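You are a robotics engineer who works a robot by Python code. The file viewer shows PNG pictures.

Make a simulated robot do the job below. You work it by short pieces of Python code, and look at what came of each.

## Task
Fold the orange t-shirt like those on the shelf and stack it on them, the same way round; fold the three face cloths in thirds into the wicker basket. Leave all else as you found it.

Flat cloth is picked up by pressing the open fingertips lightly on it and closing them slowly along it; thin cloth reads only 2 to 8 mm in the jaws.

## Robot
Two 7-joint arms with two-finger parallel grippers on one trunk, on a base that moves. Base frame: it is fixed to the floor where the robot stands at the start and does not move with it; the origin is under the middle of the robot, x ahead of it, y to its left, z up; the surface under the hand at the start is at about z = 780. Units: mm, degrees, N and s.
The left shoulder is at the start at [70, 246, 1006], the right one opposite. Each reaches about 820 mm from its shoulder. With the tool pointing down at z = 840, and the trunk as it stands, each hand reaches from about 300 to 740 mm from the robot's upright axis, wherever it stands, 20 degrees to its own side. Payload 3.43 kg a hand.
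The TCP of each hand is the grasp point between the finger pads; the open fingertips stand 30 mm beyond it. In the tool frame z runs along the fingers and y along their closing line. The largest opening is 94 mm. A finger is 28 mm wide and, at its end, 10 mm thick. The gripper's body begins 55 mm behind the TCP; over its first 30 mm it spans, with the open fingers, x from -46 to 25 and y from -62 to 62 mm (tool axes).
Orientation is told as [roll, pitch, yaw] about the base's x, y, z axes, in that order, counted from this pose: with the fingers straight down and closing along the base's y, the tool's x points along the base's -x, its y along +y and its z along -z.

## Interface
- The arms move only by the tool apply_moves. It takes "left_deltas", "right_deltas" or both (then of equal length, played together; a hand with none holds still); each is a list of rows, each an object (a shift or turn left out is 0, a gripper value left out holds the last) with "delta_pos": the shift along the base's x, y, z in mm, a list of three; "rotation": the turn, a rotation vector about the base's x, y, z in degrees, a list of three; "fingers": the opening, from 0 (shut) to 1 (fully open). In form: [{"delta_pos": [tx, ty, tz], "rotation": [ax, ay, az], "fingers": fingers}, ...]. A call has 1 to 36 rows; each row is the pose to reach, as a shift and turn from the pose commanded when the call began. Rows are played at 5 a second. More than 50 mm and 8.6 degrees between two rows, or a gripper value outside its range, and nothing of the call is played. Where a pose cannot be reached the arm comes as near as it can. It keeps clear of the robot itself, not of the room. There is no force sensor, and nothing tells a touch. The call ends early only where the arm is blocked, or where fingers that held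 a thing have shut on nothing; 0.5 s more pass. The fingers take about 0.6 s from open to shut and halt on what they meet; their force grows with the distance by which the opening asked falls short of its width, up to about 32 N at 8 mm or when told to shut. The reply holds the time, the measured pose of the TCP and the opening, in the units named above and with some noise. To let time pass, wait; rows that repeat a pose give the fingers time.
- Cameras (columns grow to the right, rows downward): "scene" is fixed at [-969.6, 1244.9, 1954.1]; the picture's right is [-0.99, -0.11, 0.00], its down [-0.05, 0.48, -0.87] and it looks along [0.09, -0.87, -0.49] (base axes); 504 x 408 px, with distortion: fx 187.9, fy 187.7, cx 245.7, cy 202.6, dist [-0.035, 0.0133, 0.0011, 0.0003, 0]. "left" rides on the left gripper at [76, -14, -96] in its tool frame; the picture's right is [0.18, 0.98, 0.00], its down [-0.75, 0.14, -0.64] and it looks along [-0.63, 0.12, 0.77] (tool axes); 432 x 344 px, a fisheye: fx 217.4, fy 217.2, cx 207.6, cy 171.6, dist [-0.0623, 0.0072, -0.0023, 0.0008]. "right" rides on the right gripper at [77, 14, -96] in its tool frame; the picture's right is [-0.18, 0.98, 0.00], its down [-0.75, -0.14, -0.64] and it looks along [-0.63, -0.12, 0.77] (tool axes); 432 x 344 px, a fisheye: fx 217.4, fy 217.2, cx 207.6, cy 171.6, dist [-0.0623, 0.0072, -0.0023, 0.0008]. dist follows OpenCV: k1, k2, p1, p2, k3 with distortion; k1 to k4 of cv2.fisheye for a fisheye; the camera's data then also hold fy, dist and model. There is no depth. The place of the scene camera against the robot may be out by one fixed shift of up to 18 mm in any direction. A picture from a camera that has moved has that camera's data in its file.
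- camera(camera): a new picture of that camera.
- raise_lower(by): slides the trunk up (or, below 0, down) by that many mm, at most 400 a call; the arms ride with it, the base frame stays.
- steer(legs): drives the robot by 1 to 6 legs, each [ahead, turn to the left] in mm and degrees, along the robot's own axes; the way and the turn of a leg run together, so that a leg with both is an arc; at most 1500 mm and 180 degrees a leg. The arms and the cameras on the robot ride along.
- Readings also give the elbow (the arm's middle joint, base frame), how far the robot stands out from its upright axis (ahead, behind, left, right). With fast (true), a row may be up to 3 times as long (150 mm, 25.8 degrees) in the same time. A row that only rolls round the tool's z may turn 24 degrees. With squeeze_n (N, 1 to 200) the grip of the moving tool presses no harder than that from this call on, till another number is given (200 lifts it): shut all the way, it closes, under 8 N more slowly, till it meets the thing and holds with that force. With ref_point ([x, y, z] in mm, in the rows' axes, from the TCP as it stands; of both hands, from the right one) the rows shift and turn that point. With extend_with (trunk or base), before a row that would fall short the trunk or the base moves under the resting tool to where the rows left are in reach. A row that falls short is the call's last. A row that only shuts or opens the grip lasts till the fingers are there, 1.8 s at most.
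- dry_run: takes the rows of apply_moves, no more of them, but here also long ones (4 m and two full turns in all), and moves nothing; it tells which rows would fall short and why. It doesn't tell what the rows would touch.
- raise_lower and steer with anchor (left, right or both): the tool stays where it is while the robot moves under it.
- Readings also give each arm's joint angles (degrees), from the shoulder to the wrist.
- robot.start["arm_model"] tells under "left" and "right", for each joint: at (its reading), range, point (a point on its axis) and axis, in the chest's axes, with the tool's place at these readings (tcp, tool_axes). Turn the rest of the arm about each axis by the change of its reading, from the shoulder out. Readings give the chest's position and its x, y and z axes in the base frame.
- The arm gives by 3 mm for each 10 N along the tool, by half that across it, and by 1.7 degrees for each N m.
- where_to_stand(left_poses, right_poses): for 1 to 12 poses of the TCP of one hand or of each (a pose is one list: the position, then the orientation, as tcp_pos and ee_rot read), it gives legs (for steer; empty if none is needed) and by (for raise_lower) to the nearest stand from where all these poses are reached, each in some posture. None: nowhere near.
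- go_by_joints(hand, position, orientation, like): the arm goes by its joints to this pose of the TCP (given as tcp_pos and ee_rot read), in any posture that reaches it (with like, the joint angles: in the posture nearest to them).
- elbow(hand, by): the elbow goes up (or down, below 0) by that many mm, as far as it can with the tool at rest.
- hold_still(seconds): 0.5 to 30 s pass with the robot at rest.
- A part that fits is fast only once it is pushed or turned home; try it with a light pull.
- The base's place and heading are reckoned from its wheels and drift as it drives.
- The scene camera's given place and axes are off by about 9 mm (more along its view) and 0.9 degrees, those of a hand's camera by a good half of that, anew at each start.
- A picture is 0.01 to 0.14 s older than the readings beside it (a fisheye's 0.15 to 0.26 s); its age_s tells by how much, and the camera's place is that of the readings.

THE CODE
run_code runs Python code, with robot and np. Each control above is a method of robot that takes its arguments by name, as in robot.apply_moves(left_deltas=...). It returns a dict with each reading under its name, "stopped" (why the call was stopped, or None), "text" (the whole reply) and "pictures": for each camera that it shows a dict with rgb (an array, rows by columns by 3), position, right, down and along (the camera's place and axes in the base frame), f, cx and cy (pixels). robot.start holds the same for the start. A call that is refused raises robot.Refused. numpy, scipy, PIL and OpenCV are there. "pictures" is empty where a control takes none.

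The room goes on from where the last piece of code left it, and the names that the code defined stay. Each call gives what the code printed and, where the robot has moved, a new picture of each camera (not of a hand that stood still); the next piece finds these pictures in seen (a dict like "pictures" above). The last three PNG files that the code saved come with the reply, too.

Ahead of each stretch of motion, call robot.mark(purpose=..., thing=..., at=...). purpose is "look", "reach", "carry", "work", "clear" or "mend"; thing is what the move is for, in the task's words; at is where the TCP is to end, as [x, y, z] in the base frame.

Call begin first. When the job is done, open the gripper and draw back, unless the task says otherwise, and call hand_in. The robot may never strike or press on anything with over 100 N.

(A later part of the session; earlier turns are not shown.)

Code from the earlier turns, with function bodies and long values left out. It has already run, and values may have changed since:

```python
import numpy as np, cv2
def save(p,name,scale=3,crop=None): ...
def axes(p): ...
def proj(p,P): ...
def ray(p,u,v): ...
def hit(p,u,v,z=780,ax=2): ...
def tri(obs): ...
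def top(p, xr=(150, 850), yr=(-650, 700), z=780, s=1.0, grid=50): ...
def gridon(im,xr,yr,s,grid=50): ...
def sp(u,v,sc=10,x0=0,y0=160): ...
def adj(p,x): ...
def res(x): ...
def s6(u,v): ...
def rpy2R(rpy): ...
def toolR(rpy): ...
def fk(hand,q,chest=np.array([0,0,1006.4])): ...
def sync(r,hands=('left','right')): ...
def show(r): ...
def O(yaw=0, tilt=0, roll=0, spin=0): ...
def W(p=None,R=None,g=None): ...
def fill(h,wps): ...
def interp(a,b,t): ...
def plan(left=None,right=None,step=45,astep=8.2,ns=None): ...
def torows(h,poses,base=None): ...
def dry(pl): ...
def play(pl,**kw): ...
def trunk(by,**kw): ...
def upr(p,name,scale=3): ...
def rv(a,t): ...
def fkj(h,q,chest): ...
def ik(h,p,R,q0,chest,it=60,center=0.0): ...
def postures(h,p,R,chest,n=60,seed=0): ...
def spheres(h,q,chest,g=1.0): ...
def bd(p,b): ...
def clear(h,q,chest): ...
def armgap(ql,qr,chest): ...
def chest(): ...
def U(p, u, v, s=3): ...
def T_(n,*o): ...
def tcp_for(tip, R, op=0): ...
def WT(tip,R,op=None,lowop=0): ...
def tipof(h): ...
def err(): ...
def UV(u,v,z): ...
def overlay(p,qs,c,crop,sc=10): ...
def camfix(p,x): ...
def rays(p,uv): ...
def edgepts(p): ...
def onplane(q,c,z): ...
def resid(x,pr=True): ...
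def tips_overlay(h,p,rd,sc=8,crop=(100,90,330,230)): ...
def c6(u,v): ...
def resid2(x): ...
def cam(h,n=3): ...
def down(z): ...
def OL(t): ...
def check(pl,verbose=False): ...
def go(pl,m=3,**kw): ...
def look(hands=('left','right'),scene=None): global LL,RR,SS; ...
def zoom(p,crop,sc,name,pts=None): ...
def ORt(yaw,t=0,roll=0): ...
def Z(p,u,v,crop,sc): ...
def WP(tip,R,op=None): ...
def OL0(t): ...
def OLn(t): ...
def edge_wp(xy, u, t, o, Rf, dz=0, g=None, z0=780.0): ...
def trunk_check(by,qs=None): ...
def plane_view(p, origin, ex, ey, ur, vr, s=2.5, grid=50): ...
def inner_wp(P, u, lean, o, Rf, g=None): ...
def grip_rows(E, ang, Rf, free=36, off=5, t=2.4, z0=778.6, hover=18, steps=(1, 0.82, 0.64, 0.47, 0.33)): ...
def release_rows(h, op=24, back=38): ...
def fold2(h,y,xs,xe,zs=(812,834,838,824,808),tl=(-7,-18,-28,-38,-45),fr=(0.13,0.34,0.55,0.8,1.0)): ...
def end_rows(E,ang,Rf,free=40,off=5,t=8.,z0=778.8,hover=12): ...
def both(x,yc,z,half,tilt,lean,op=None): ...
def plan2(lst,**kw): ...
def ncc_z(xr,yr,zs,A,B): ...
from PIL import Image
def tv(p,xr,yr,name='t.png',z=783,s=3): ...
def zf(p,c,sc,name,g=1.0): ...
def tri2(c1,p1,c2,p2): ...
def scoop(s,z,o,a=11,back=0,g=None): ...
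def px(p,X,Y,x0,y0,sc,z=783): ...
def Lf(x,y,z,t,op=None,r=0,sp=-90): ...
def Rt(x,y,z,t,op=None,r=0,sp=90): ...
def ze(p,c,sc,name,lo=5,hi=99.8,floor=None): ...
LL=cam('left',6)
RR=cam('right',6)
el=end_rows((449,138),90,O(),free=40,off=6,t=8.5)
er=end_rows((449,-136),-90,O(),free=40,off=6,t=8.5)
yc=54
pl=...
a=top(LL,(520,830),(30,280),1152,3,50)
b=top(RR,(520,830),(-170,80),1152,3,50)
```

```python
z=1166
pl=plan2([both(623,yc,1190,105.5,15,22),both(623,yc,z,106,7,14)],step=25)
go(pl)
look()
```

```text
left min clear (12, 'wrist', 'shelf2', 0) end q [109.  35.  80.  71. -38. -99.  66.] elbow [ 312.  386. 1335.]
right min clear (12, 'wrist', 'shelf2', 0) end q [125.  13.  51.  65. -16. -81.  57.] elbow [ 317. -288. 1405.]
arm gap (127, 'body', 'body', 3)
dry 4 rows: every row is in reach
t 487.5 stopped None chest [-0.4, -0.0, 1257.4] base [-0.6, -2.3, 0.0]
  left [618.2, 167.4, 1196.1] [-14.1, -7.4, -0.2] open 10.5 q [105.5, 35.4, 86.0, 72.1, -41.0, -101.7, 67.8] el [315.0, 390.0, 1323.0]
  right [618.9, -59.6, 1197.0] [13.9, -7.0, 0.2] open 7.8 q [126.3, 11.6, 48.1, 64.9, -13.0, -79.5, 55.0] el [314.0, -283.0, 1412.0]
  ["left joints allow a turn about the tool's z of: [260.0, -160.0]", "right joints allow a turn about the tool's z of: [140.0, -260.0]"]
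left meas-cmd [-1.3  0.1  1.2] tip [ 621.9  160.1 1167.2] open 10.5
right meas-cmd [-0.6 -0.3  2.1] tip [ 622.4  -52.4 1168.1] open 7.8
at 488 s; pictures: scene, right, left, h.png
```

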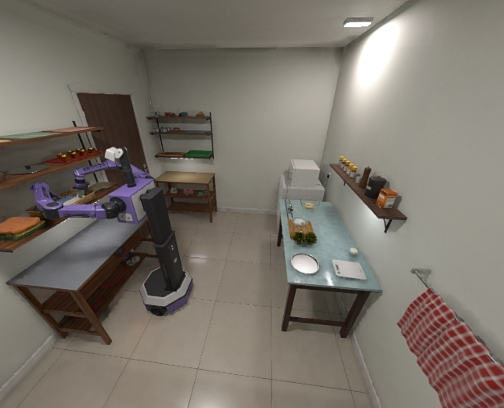

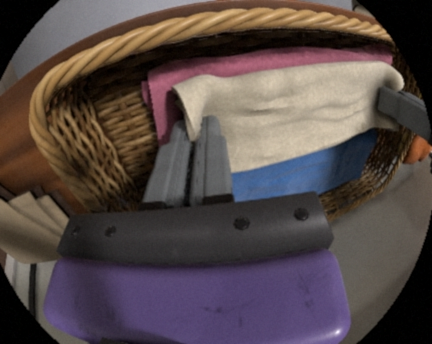

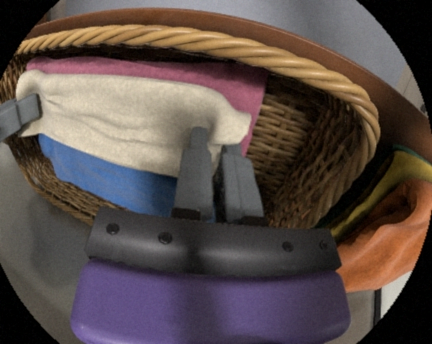

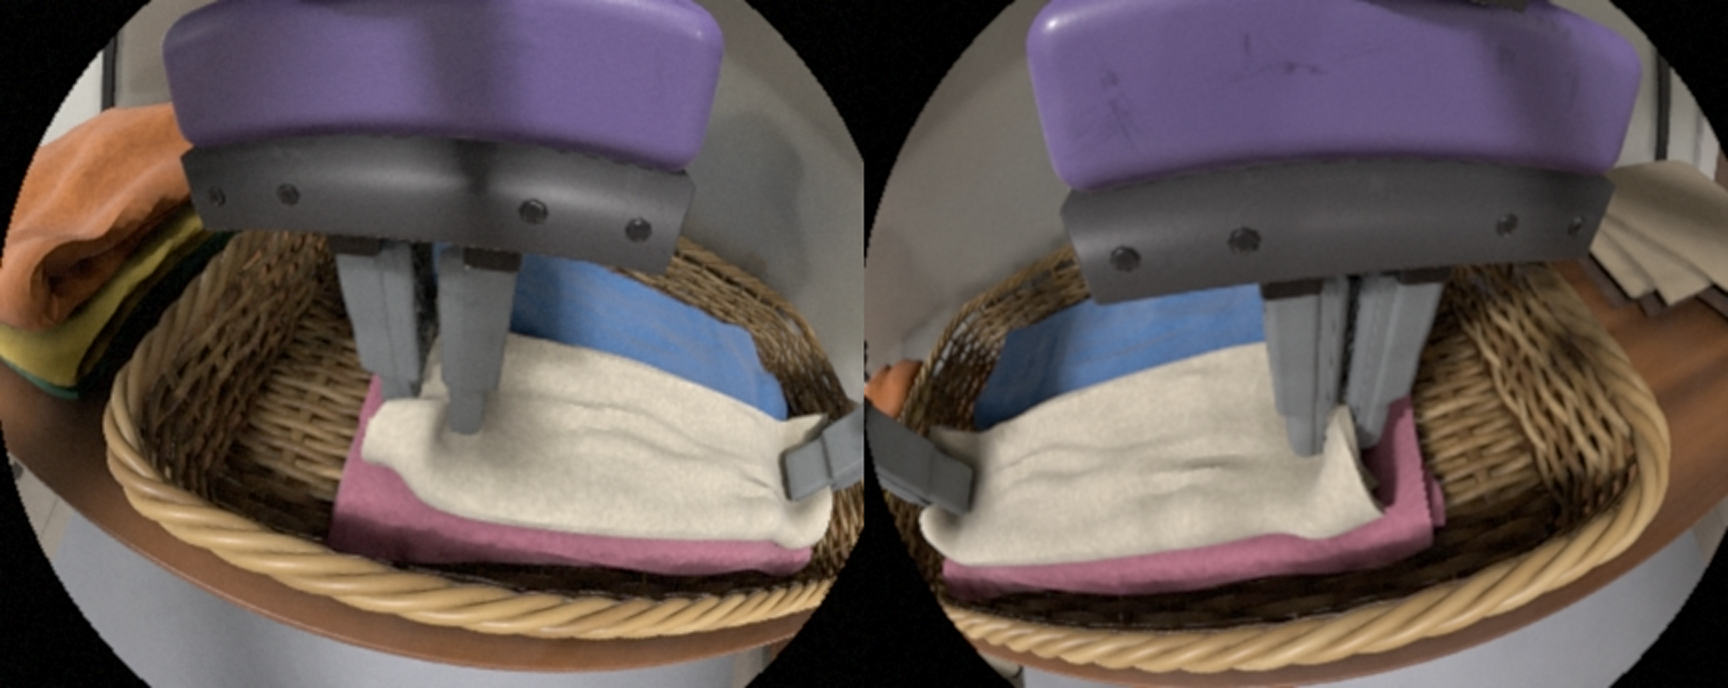

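```python
pl=plan2([both(623,yc,z+1,116,7,13,32),both(620,yc,z+20,126,11,15,32),both(606,yc,1214,128,20,25,34)],step=25)
robot.mark(purpose='clear',thing='cream face cloth',at=list(pl['left'][-1]['p']))
go(pl)
look()
a=top(LL,(520,830),(30,280),1165,3,50);b=top(RR,(520,830),(-170,80),1165,3,50)
Image.fromarray(np.hstack([a,b])).save('t.png')
```

```text
left min clear (5, 'wrist', 'shelf2', 3) end q [109.  51.  88.  88. -45. -86.  58.] elbow [ 264.  453. 1323.]
right min clear (5, 'wrist', 'shelf2', 3) end q [134.  30.  52.  86. -27. -60.  49.] elbow [ 271. -369. 1428.]
arm gap (144, 'body', 'body', 0)
dry 4 rows: every row is in reach
t 489.5 stopped None chest [-0.1, 0.0, 1256.5] base [-0.6, -2.3, 0.0]
  left [595.2, 194.8, 1240.1] [-24.9, -20.0, -0.2] open 34.6 q [104.8, 51.2, 93.3, 88.4, -46.6, -88.8, 60.0] el [267.0, 453.0, 1311.0]
  right [596.0, -87.1, 1240.5] [24.8, -19.9, 0.2] open 34.8 q [135.8, 28.6, 49.8, 86.4, -24.7, -59.9, 48.0] el [268.0, -365.0, 1433.0]
  ["left joints allow a turn about the tool's z of: [250.0, -120.0]", "right joints allow a turn about the tool's z of: [170.0, -250.0]"]
left meas-cmd [-1.5  0.1  0.6] tip [ 604.5  182.1 1214.5] open 34.6
right meas-cmd [-0.7 -0.4  1. ] tip [ 605.2  -74.5 1214.9] open 34.8
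at 489 s; pictures: scene, right, left, h.png, t.png
```

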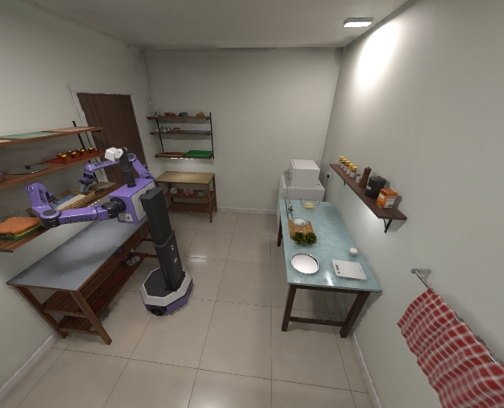

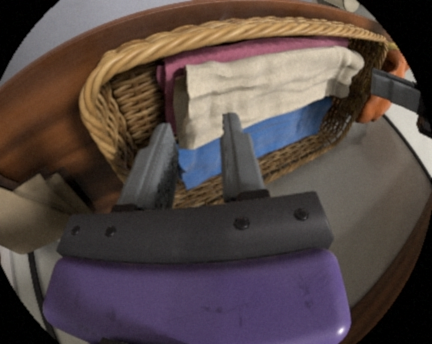

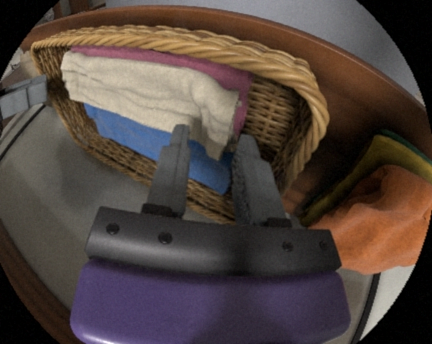

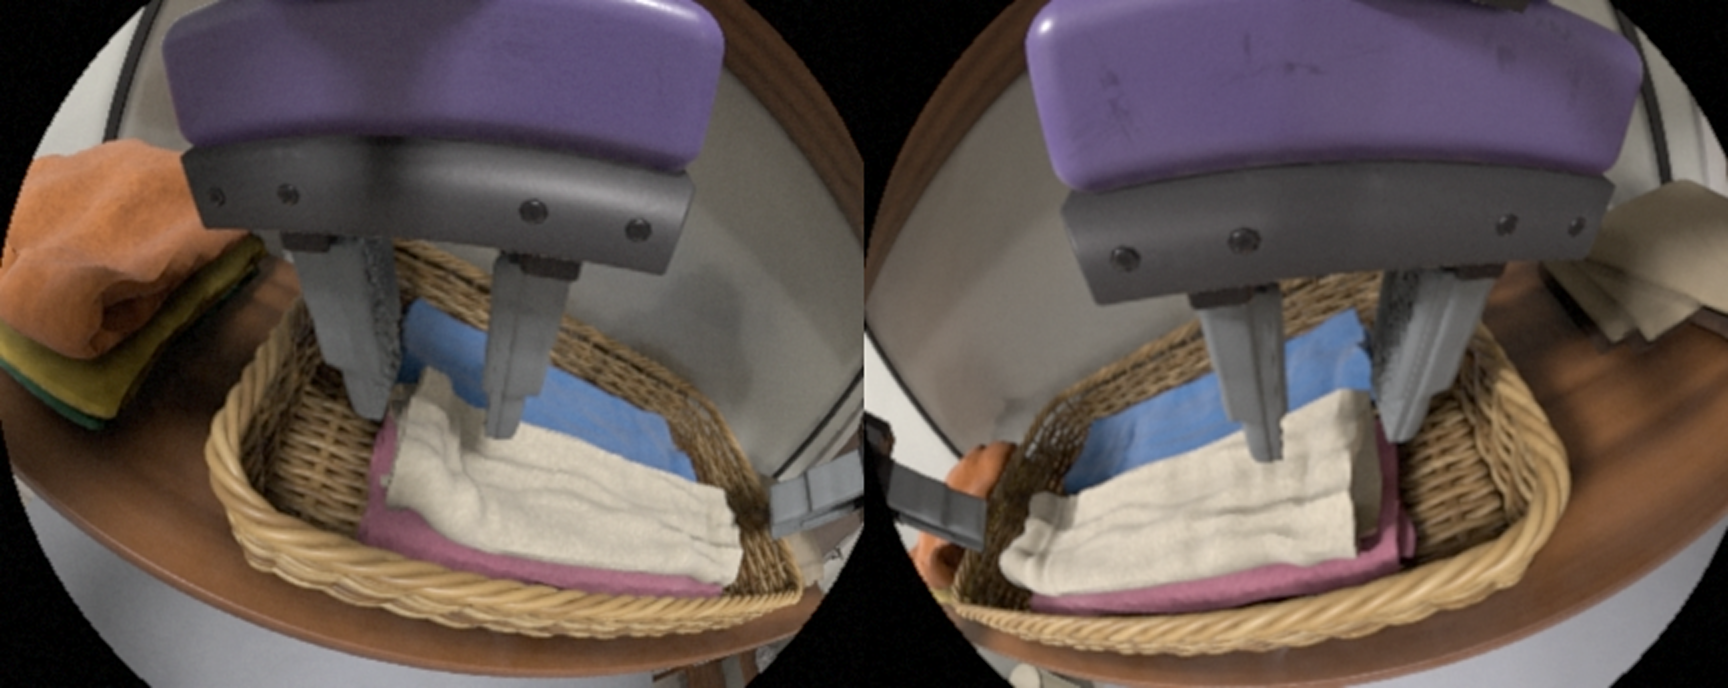

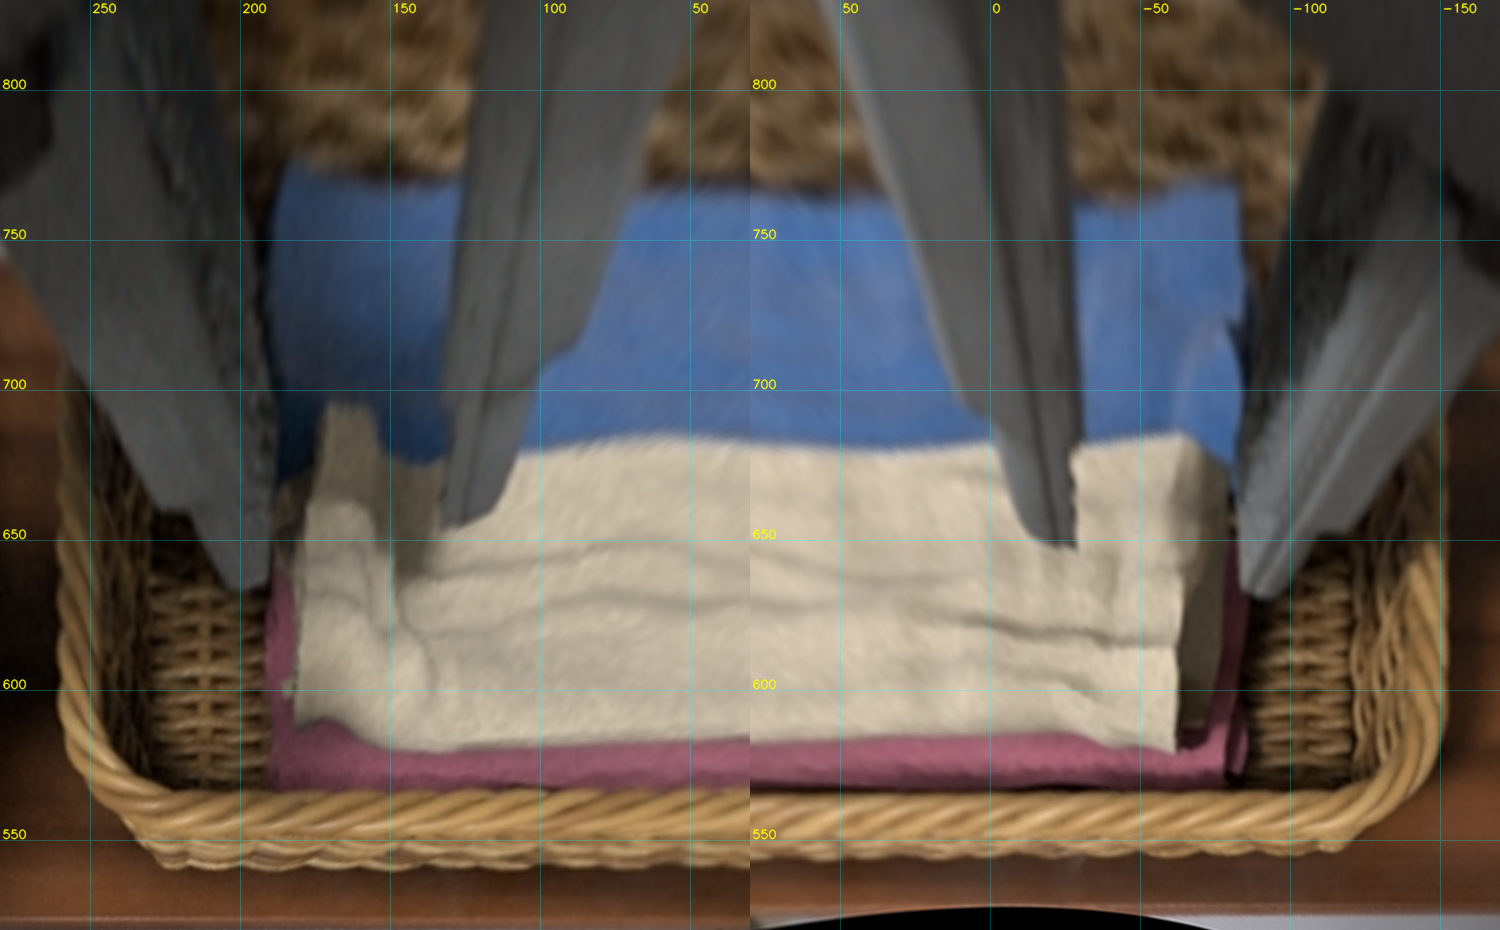

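```python
LL=cam('left',8);RR=cam('right',8)
zf(LL,(165,165,275,285),9,'z.png',1.0)
zf(RR,(190,180,300,295),9,'z2.png',1.0)
a=np.hstack([RR['rgb'][::-1,::-1][230:315,55:130],LL['rgb'][::-1,::-1][225:310,320:395]])
Image.fromarray(np.ascontiguousarray(a)).resize((1500,850),Image.BICUBIC).save('z3.png')
print(LL['position'],RR['position'])
```

```text
[ 483.28836181  221.32707319 1305.2228001 ] [ 495.70594011 -108.52767683 1307.58009272]
at 489 s; pictures: z.png, z2.png, z3.png
```

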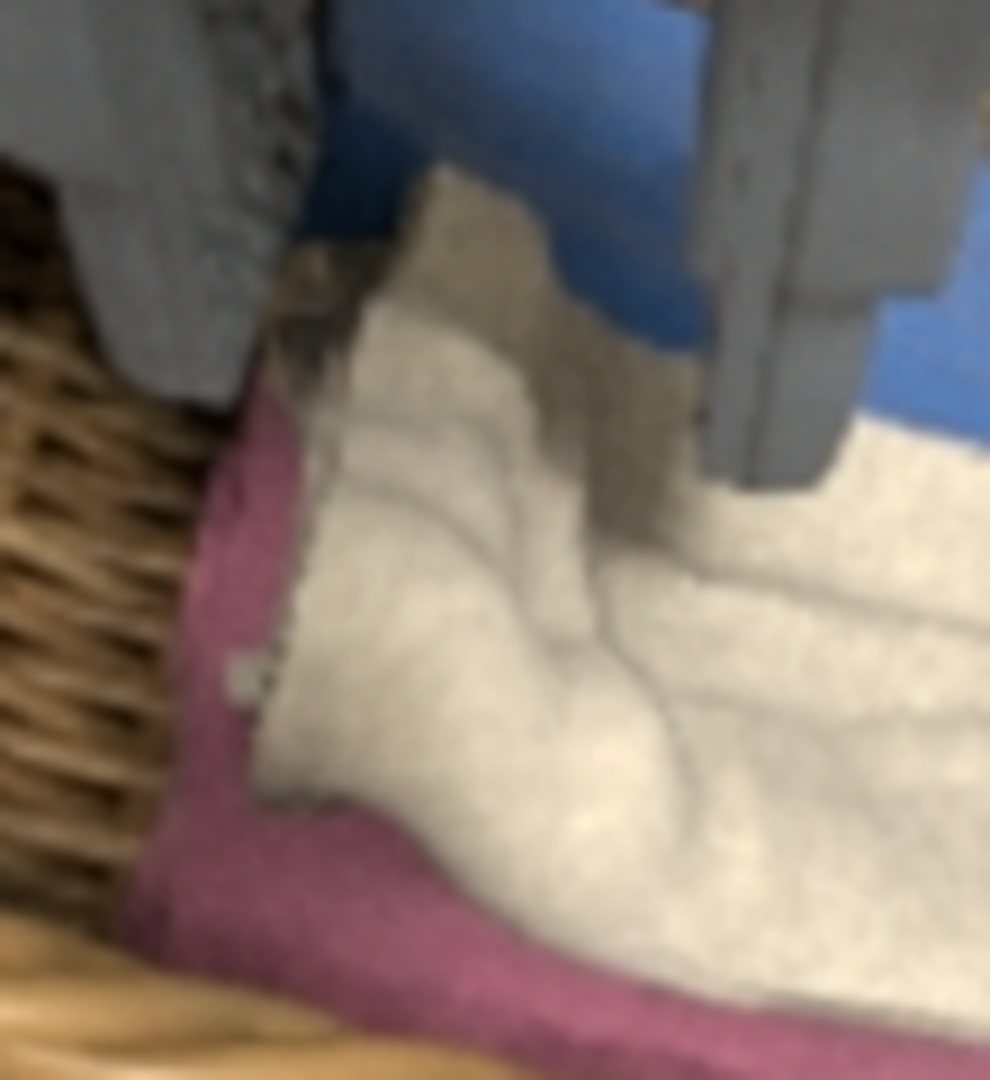

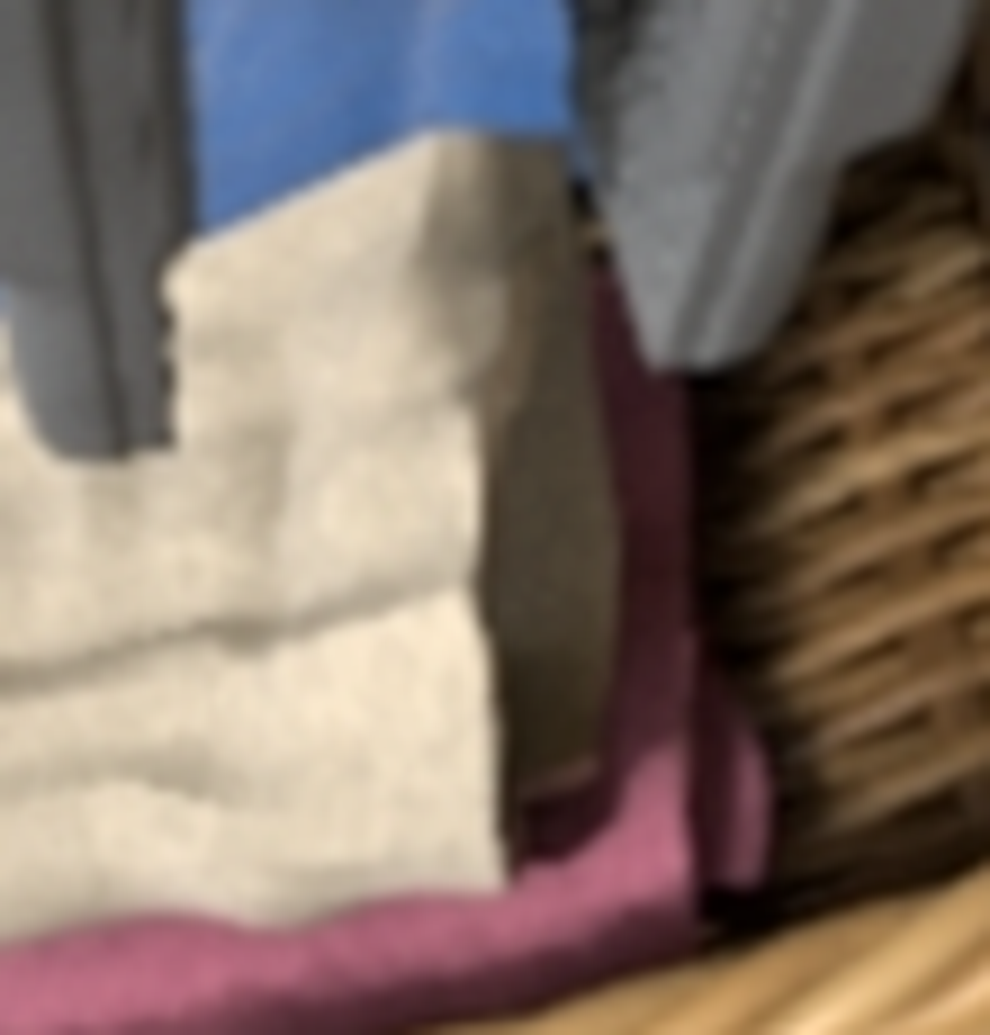

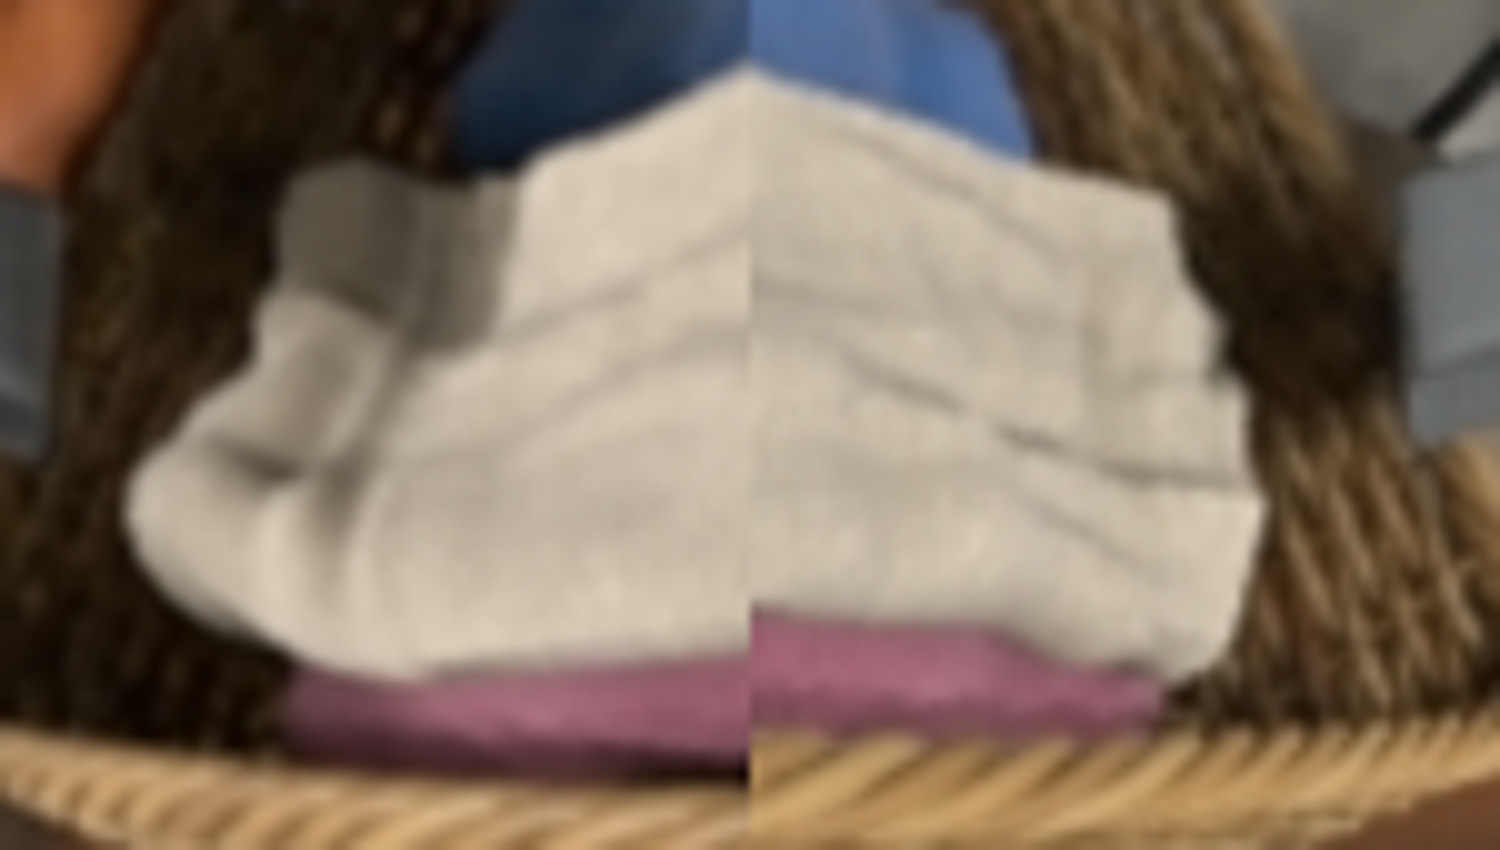

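```python
def T2(p1,a,c1,s1,p2,b,c2,s2): return tri2(p1['position'],px(p1,*a,*c1,s1,1165),p2['position'],px(p2,*b,*c2,s2,1165))
print('left far hump',T2(LL,(445,165),(165,165),9,RR,(295,178),(55,230),10))
print('left shadow edge top',T2(LL,(380,300),(165,165),9,RR,(268,295),(55,230),10))
print('left near hump',T2(LL,(330,640),(165,165),9,RR,(135,500),(55,230),10))
print('right far top',T2(RR,(440,132),(190,180),9,LL,(1170-750,200),(320,225),10))
print('right crease',T2(RR,(470,585),(190,180),9,LL,(1258-750,490),(320,225),10))
print('right crease mid',T2(RR,(230,635),(190,180),9,LL,(1040-750,440),(320,225),10))
print('shadow on flat',T2(LL,(620,550),(165,165),9,RR,(430,355),(55,230),10))
```

```text
left far hump (array([ 659.1,  178.7, 1188.1]), np.float64(1.4))
left shadow edge top (array([ 639.8,  182. , 1182.6]), np.float64(0.8))
left near hump (array([ 592.4,  183.2, 1187.7]), np.float64(5.5))
right far top (array([ 653.6,  -72. , 1189.1]), np.float64(1.3))
right crease (array([ 597.8,  -68.2, 1185.5]), np.float64(1.0))
right crease mid (array([ 615.2,  -37.4, 1169.2]), np.float64(2.0))
shadow on flat (array([ 632. ,  146.6, 1170. ]), np.float64(1.1))
at 489 s; pictures: none, as the robot has not moved
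```

```python
pl=plan2([both(622,yc,1192,103,15,20,14),both(628,yc,1167,98,6,10,14),both(628,yc,1163,112,5,9,14),both(628,yc,1161,125,5,9,14),both(623,yc,1184,128,11,16,14),both(606,yc,1214,128,21,26,30)],step=25)
check(pl);print(dry(pl),len(pl['left']))
```

```text
left min clear (7, 'wrist', 'shelf2', 9) end q [113.  52.  82.  89. -43. -81.  55.] elbow [ 258.  455. 1332.]
right min clear (7, 'wrist', 'shelf2', 9) end q [132.  32.  56.  88. -32. -61.  51.] elbow [ 274. -380. 1415.]
arm gap (97, 'body', 'body', 3)
dry 10 rows: every row is in reach
True 10
at 489 s; pictures: scene
```

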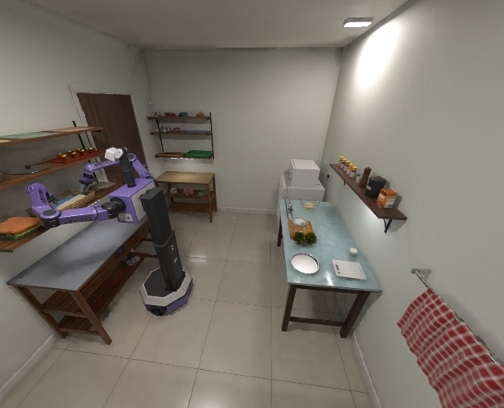

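```python
pl=plan2([both(620,yc,1197,97,17,22,14),both(628,yc,1167,95,6,10,14),both(628,yc,1163,111,5,9,14),both(628,yc,1161,125,5,9,14),both(623,yc,1184,128,11,16,14),both(606,yc,1214,128,21,26,30)],step=25)
robot.mark(purpose='work',thing='cream face cloth',at=list(pl['left'][6]['p']))
go(pl)
look()
a=top(LL,(520,830),(30,280),1168,3,50);b=top(RR,(520,830),(-170,80),1168,3,50)
Image.fromarray(np.hstack([a,b])).save('t.png')
```

```text
left min clear (7, 'wrist', 'shelf2', 9) end q [113.  52.  82.  89. -43. -81.  55.] elbow [ 258.  455. 1332.]
right min clear (7, 'wrist', 'shelf2', 9) end q [132.  32.  56.  88. -32. -61.  52.] elbow [ 274. -380. 1415.]
arm gap (91, 'body', 'body', 3)
dry 10 rows: every row is in reach
t 492.1 stopped None chest [0.5, 0.1, 1256.4] base [-0.6, -2.3, 0.0]
  left [595.3, 194.7, 1239.3] [-26.2, -21.3, 0.1] open 29.7 q [104.7, 52.4, 93.1, 89.7, -47.4, -86.1, 58.7] el [263.0, 458.0, 1309.0]
  right [595.7, -87.1, 1239.1] [25.8, -20.9, 0.2] open 29.7 q [135.8, 29.7, 49.8, 87.7, -25.7, -57.9, 47.1] el [267.0, -370.0, 1432.0]
  ["left joints allow a turn about the tool's z of: [240.0, -120.0]", "right joints allow a turn about the tool's z of: [170.0, -250.0]"]
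left meas-cmd [-1.  -0.5  0.1] tip [ 605.1  181.5 1214.2] open 29.7
right meas-cmd [-0.6  0.1 -0.1] tip [ 605.3  -74.  1213.9] open 29.7
at 492 s; pictures: scene, right, left, h.png, t.png
```

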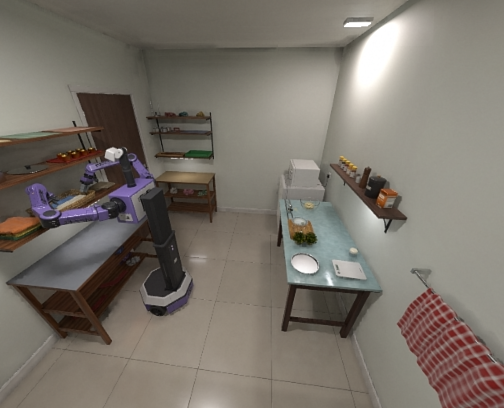

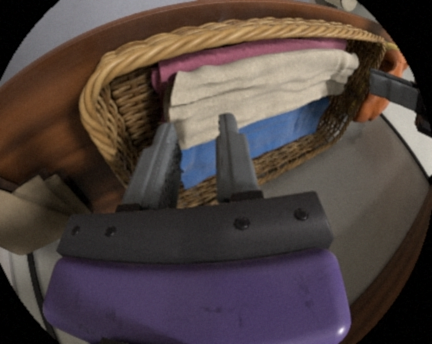

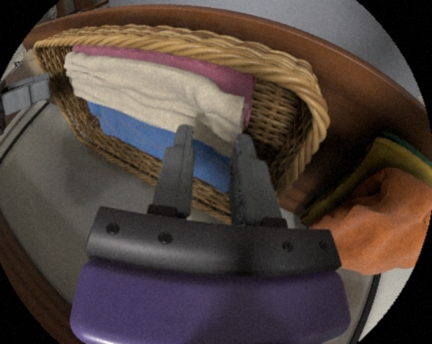

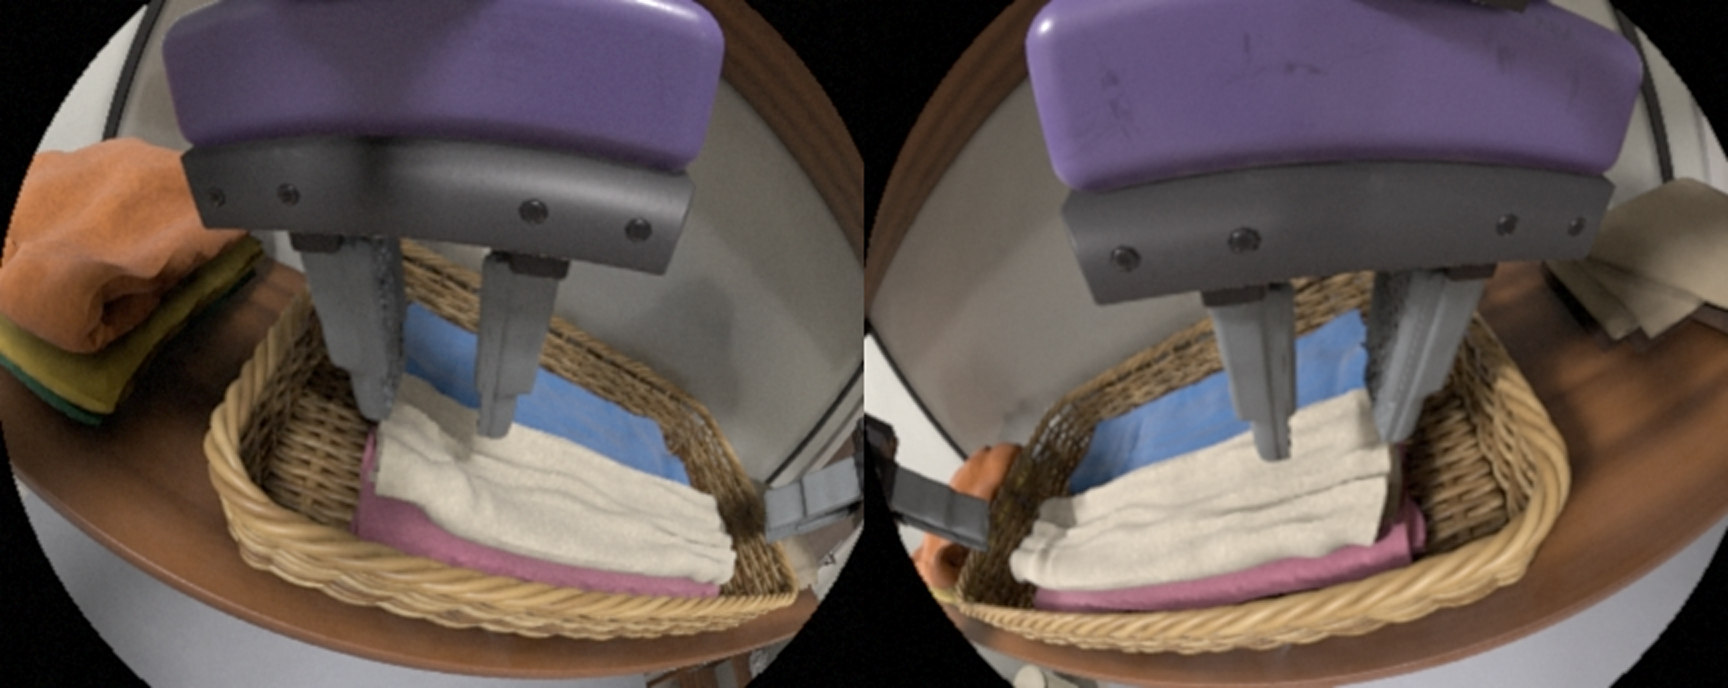

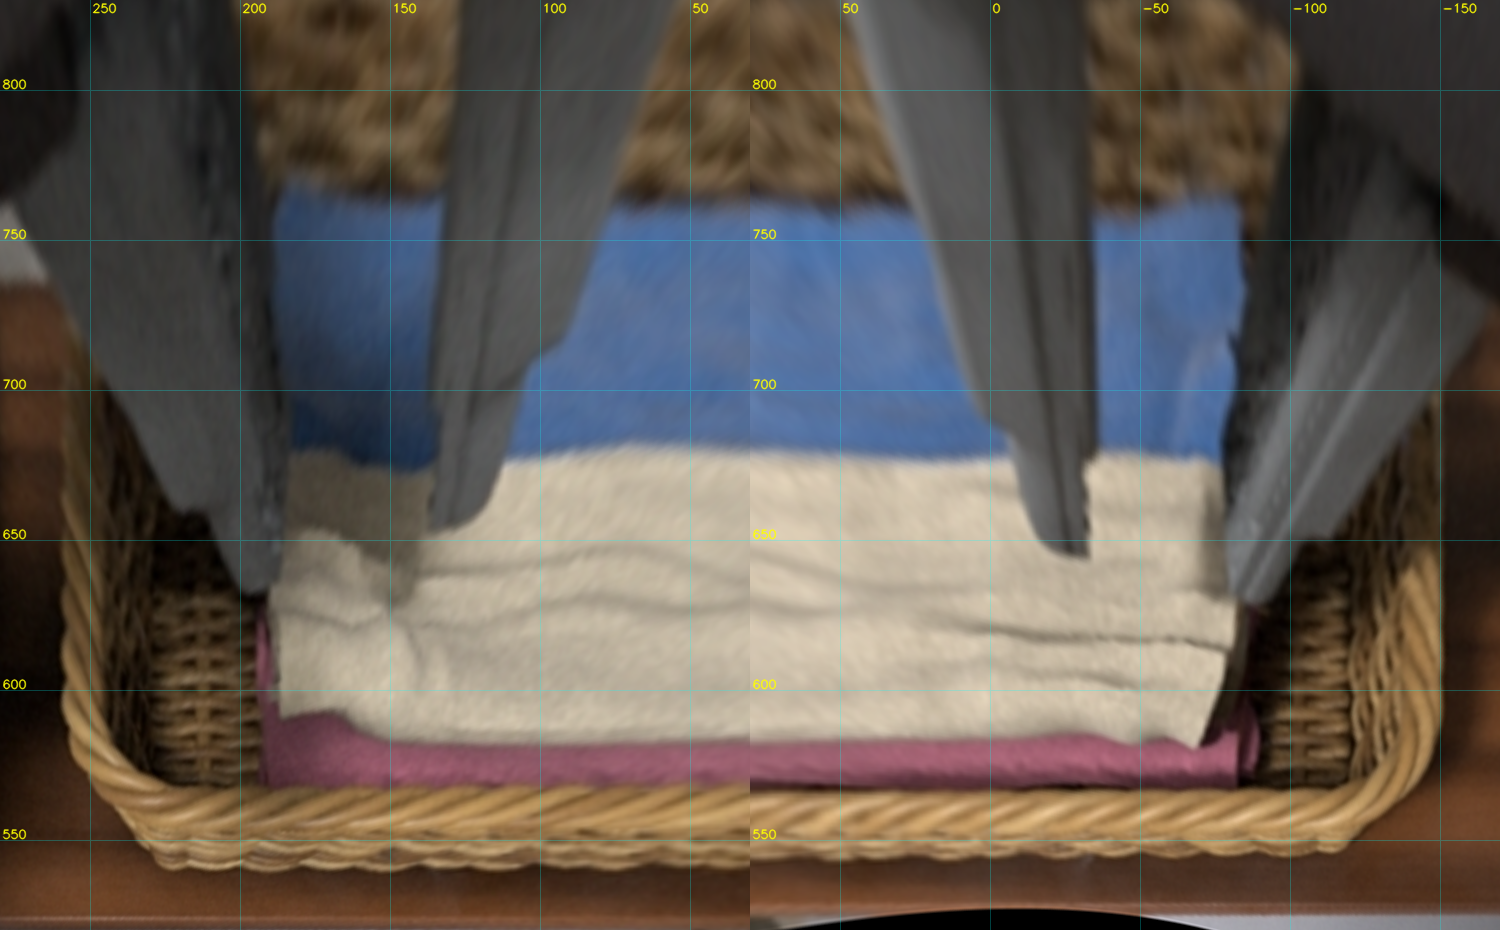

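```python
pl=plan2([both(560,yc,1240,132,26,34,45),both(490,yc+10,1240,145,22,26,70),both(420,yc+14,1245,160,22,16,94)])
robot.mark(purpose='clear',thing='cream face cloth',at=list(pl['left'][-1]['p']))
go(pl)
look(scene=(0,165,150,300))
a=top(LL,(500,840),(-170,560),1180,2,50)
Image.fromarray(a).save('t.png')
```

```text
left min clear (10, 'wrist', 'shelf2', 0) end q [ 125.   78.   90.  128.  -38. -103.   83.] elbow [ 143.  524. 1306.]
right min clear (10, 'wrist', 'shelf2', 0) end q [156.  48.  58. 126. -38. -73.  84.] elbow [ 173. -443. 1444.]
arm gap (236, 'body', 'body', 0)
dry 6 rows: every row is in reach
t 493.9 stopped None chest [0.5, 0.4, 1256.3] base [-0.6, -2.3, 0.0]
  left [408.4, 236.9, 1271.2] [-16.3, -22.4, 0.0] open 93.7 q [117.0, 78.7, 97.8, 128.2, -38.4, -104.5, 83.6] el [144.0, 524.0, 1299.0]
  right [409.5, -100.7, 1271.8] [15.9, -21.9, 0.2] open 93.7 q [162.6, 44.2, 50.4, 125.4, -34.2, -67.8, 78.8] el [155.0, -432.0, 1464.0]
  ["left joints allow a turn about the tool's z of: [260.0, -90.0]", "right joints allow a turn about the tool's z of: [100.0, -320.0]"]
left meas-cmd [-0.8  0.6 -0.5] tip [ 419.4  228.5 1244.6] open 93.7
right meas-cmd [ 0.3 -0.4  0.1] tip [ 420.2  -92.4 1245. ] open 93.7
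at 494 s; pictures: scene, right, left, h.png, s.png, t.png
```

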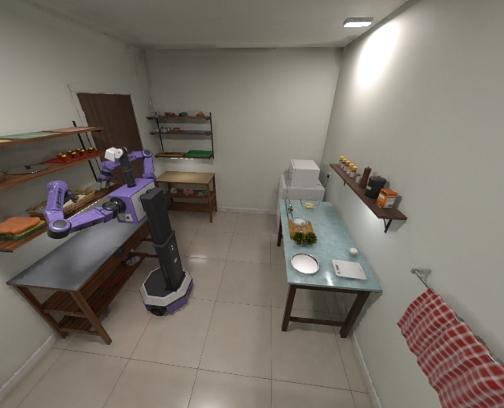

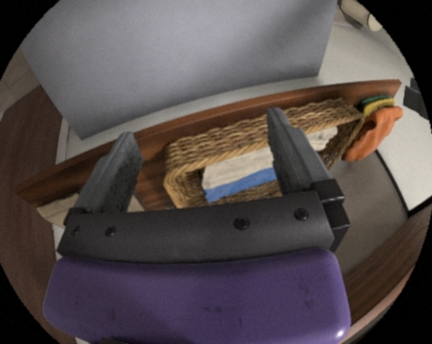

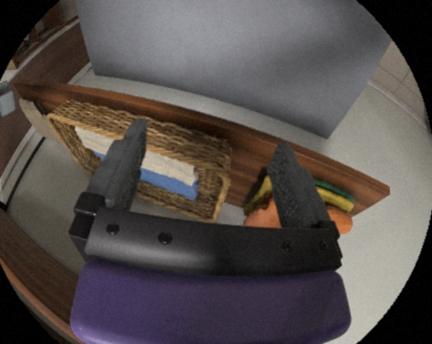

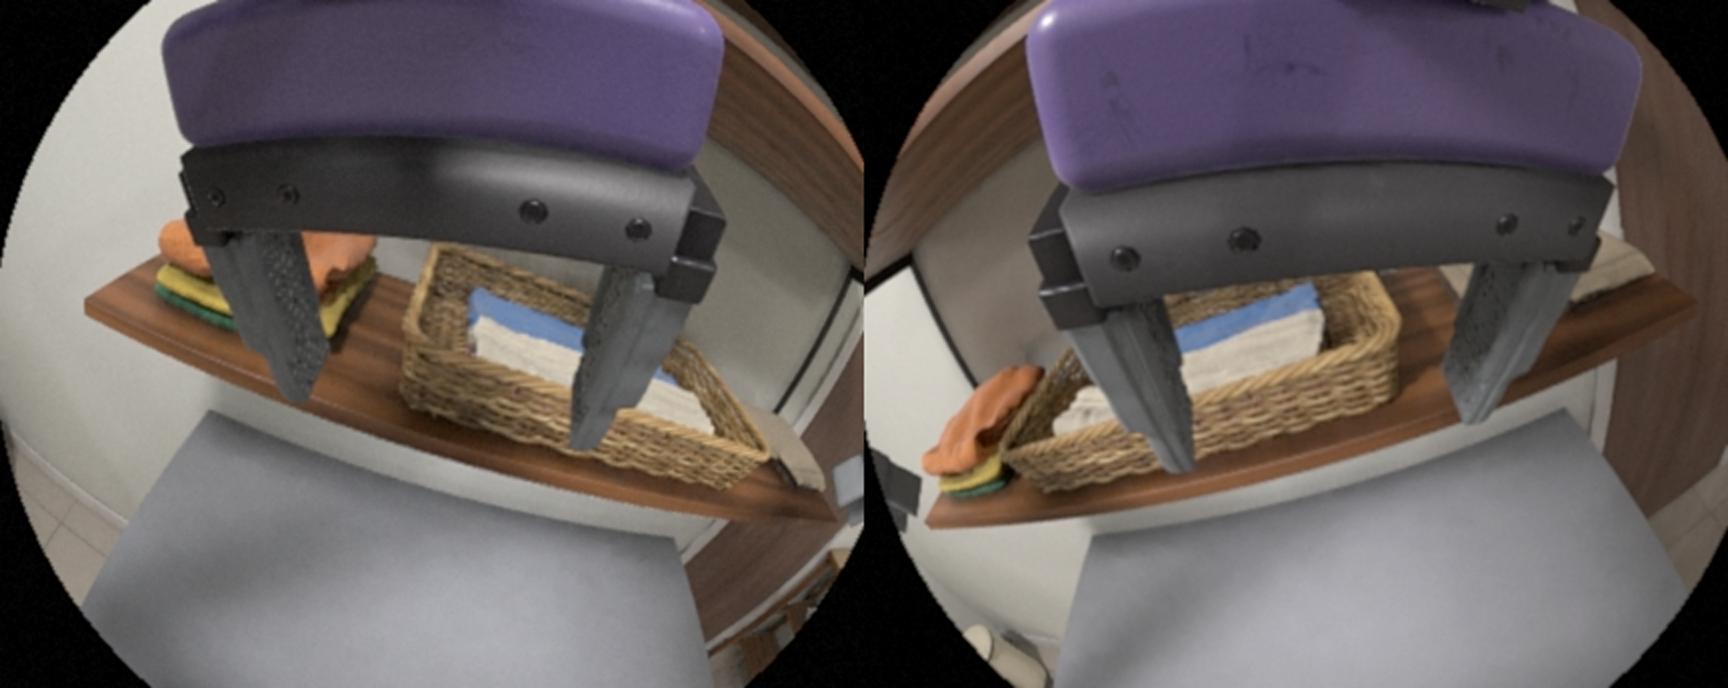

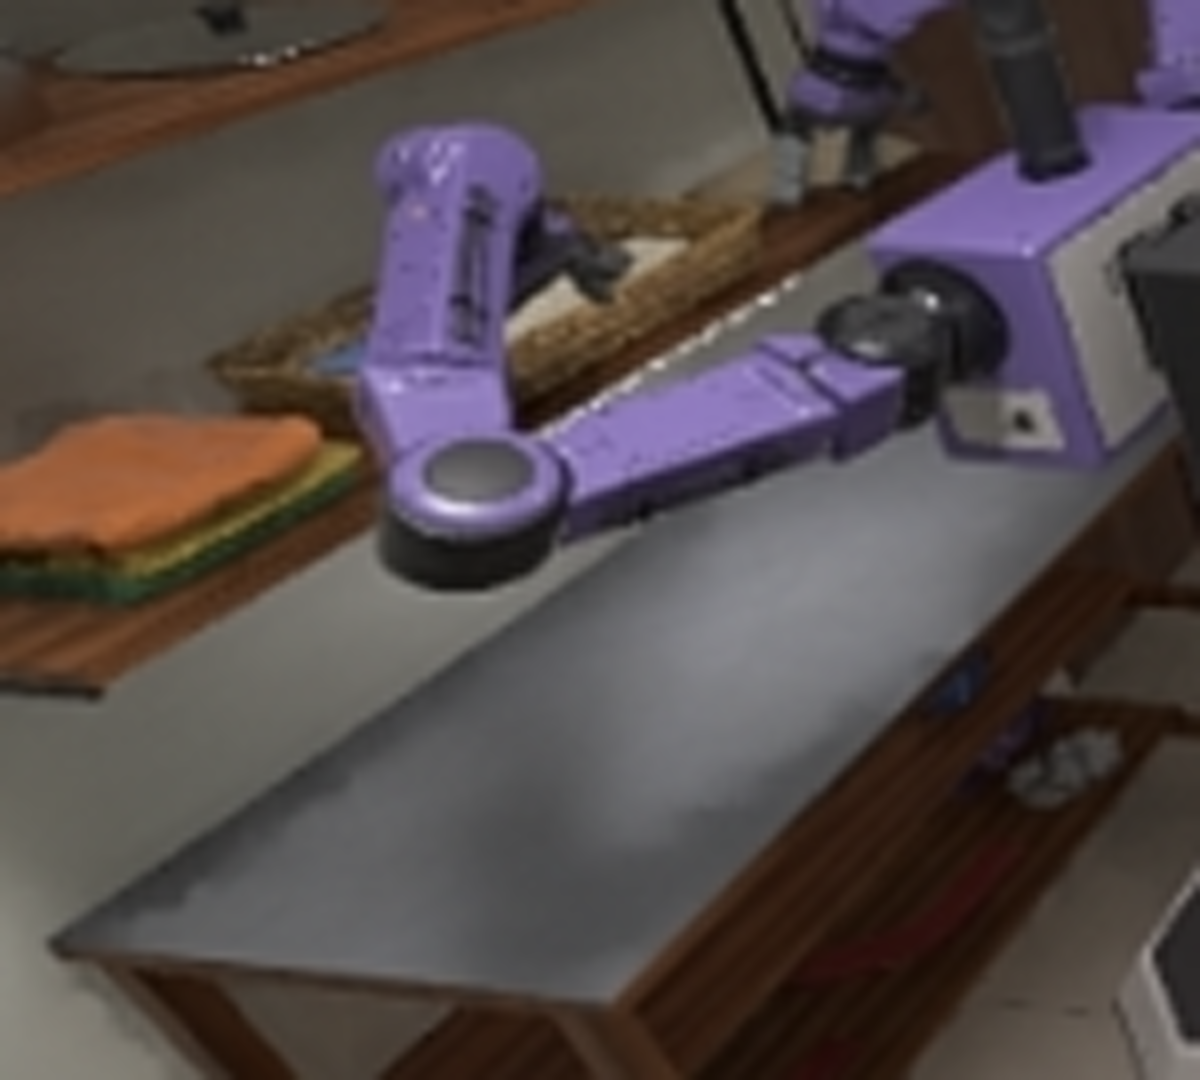

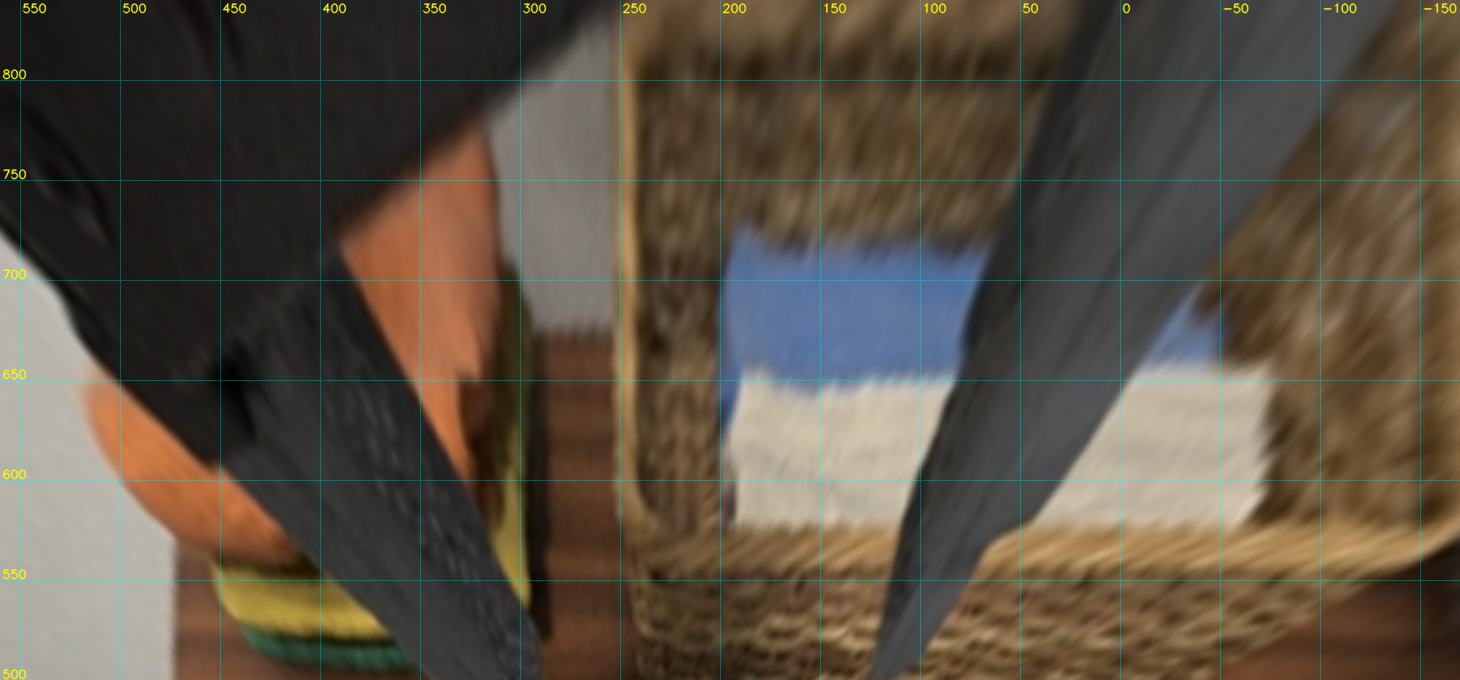

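```python
SS=cam('scene',6);s0=robot.start['pictures']['scene']['rgb']
c=(slice(110,350),slice(0,170))
Image.fromarray(np.hstack([s0[c],SS['rgb'][c].astype(np.uint8)])).resize((1700,1200),Image.BICUBIC).save('cmp.png')
```

```text
at 494 s; pictures: cmp.png
```

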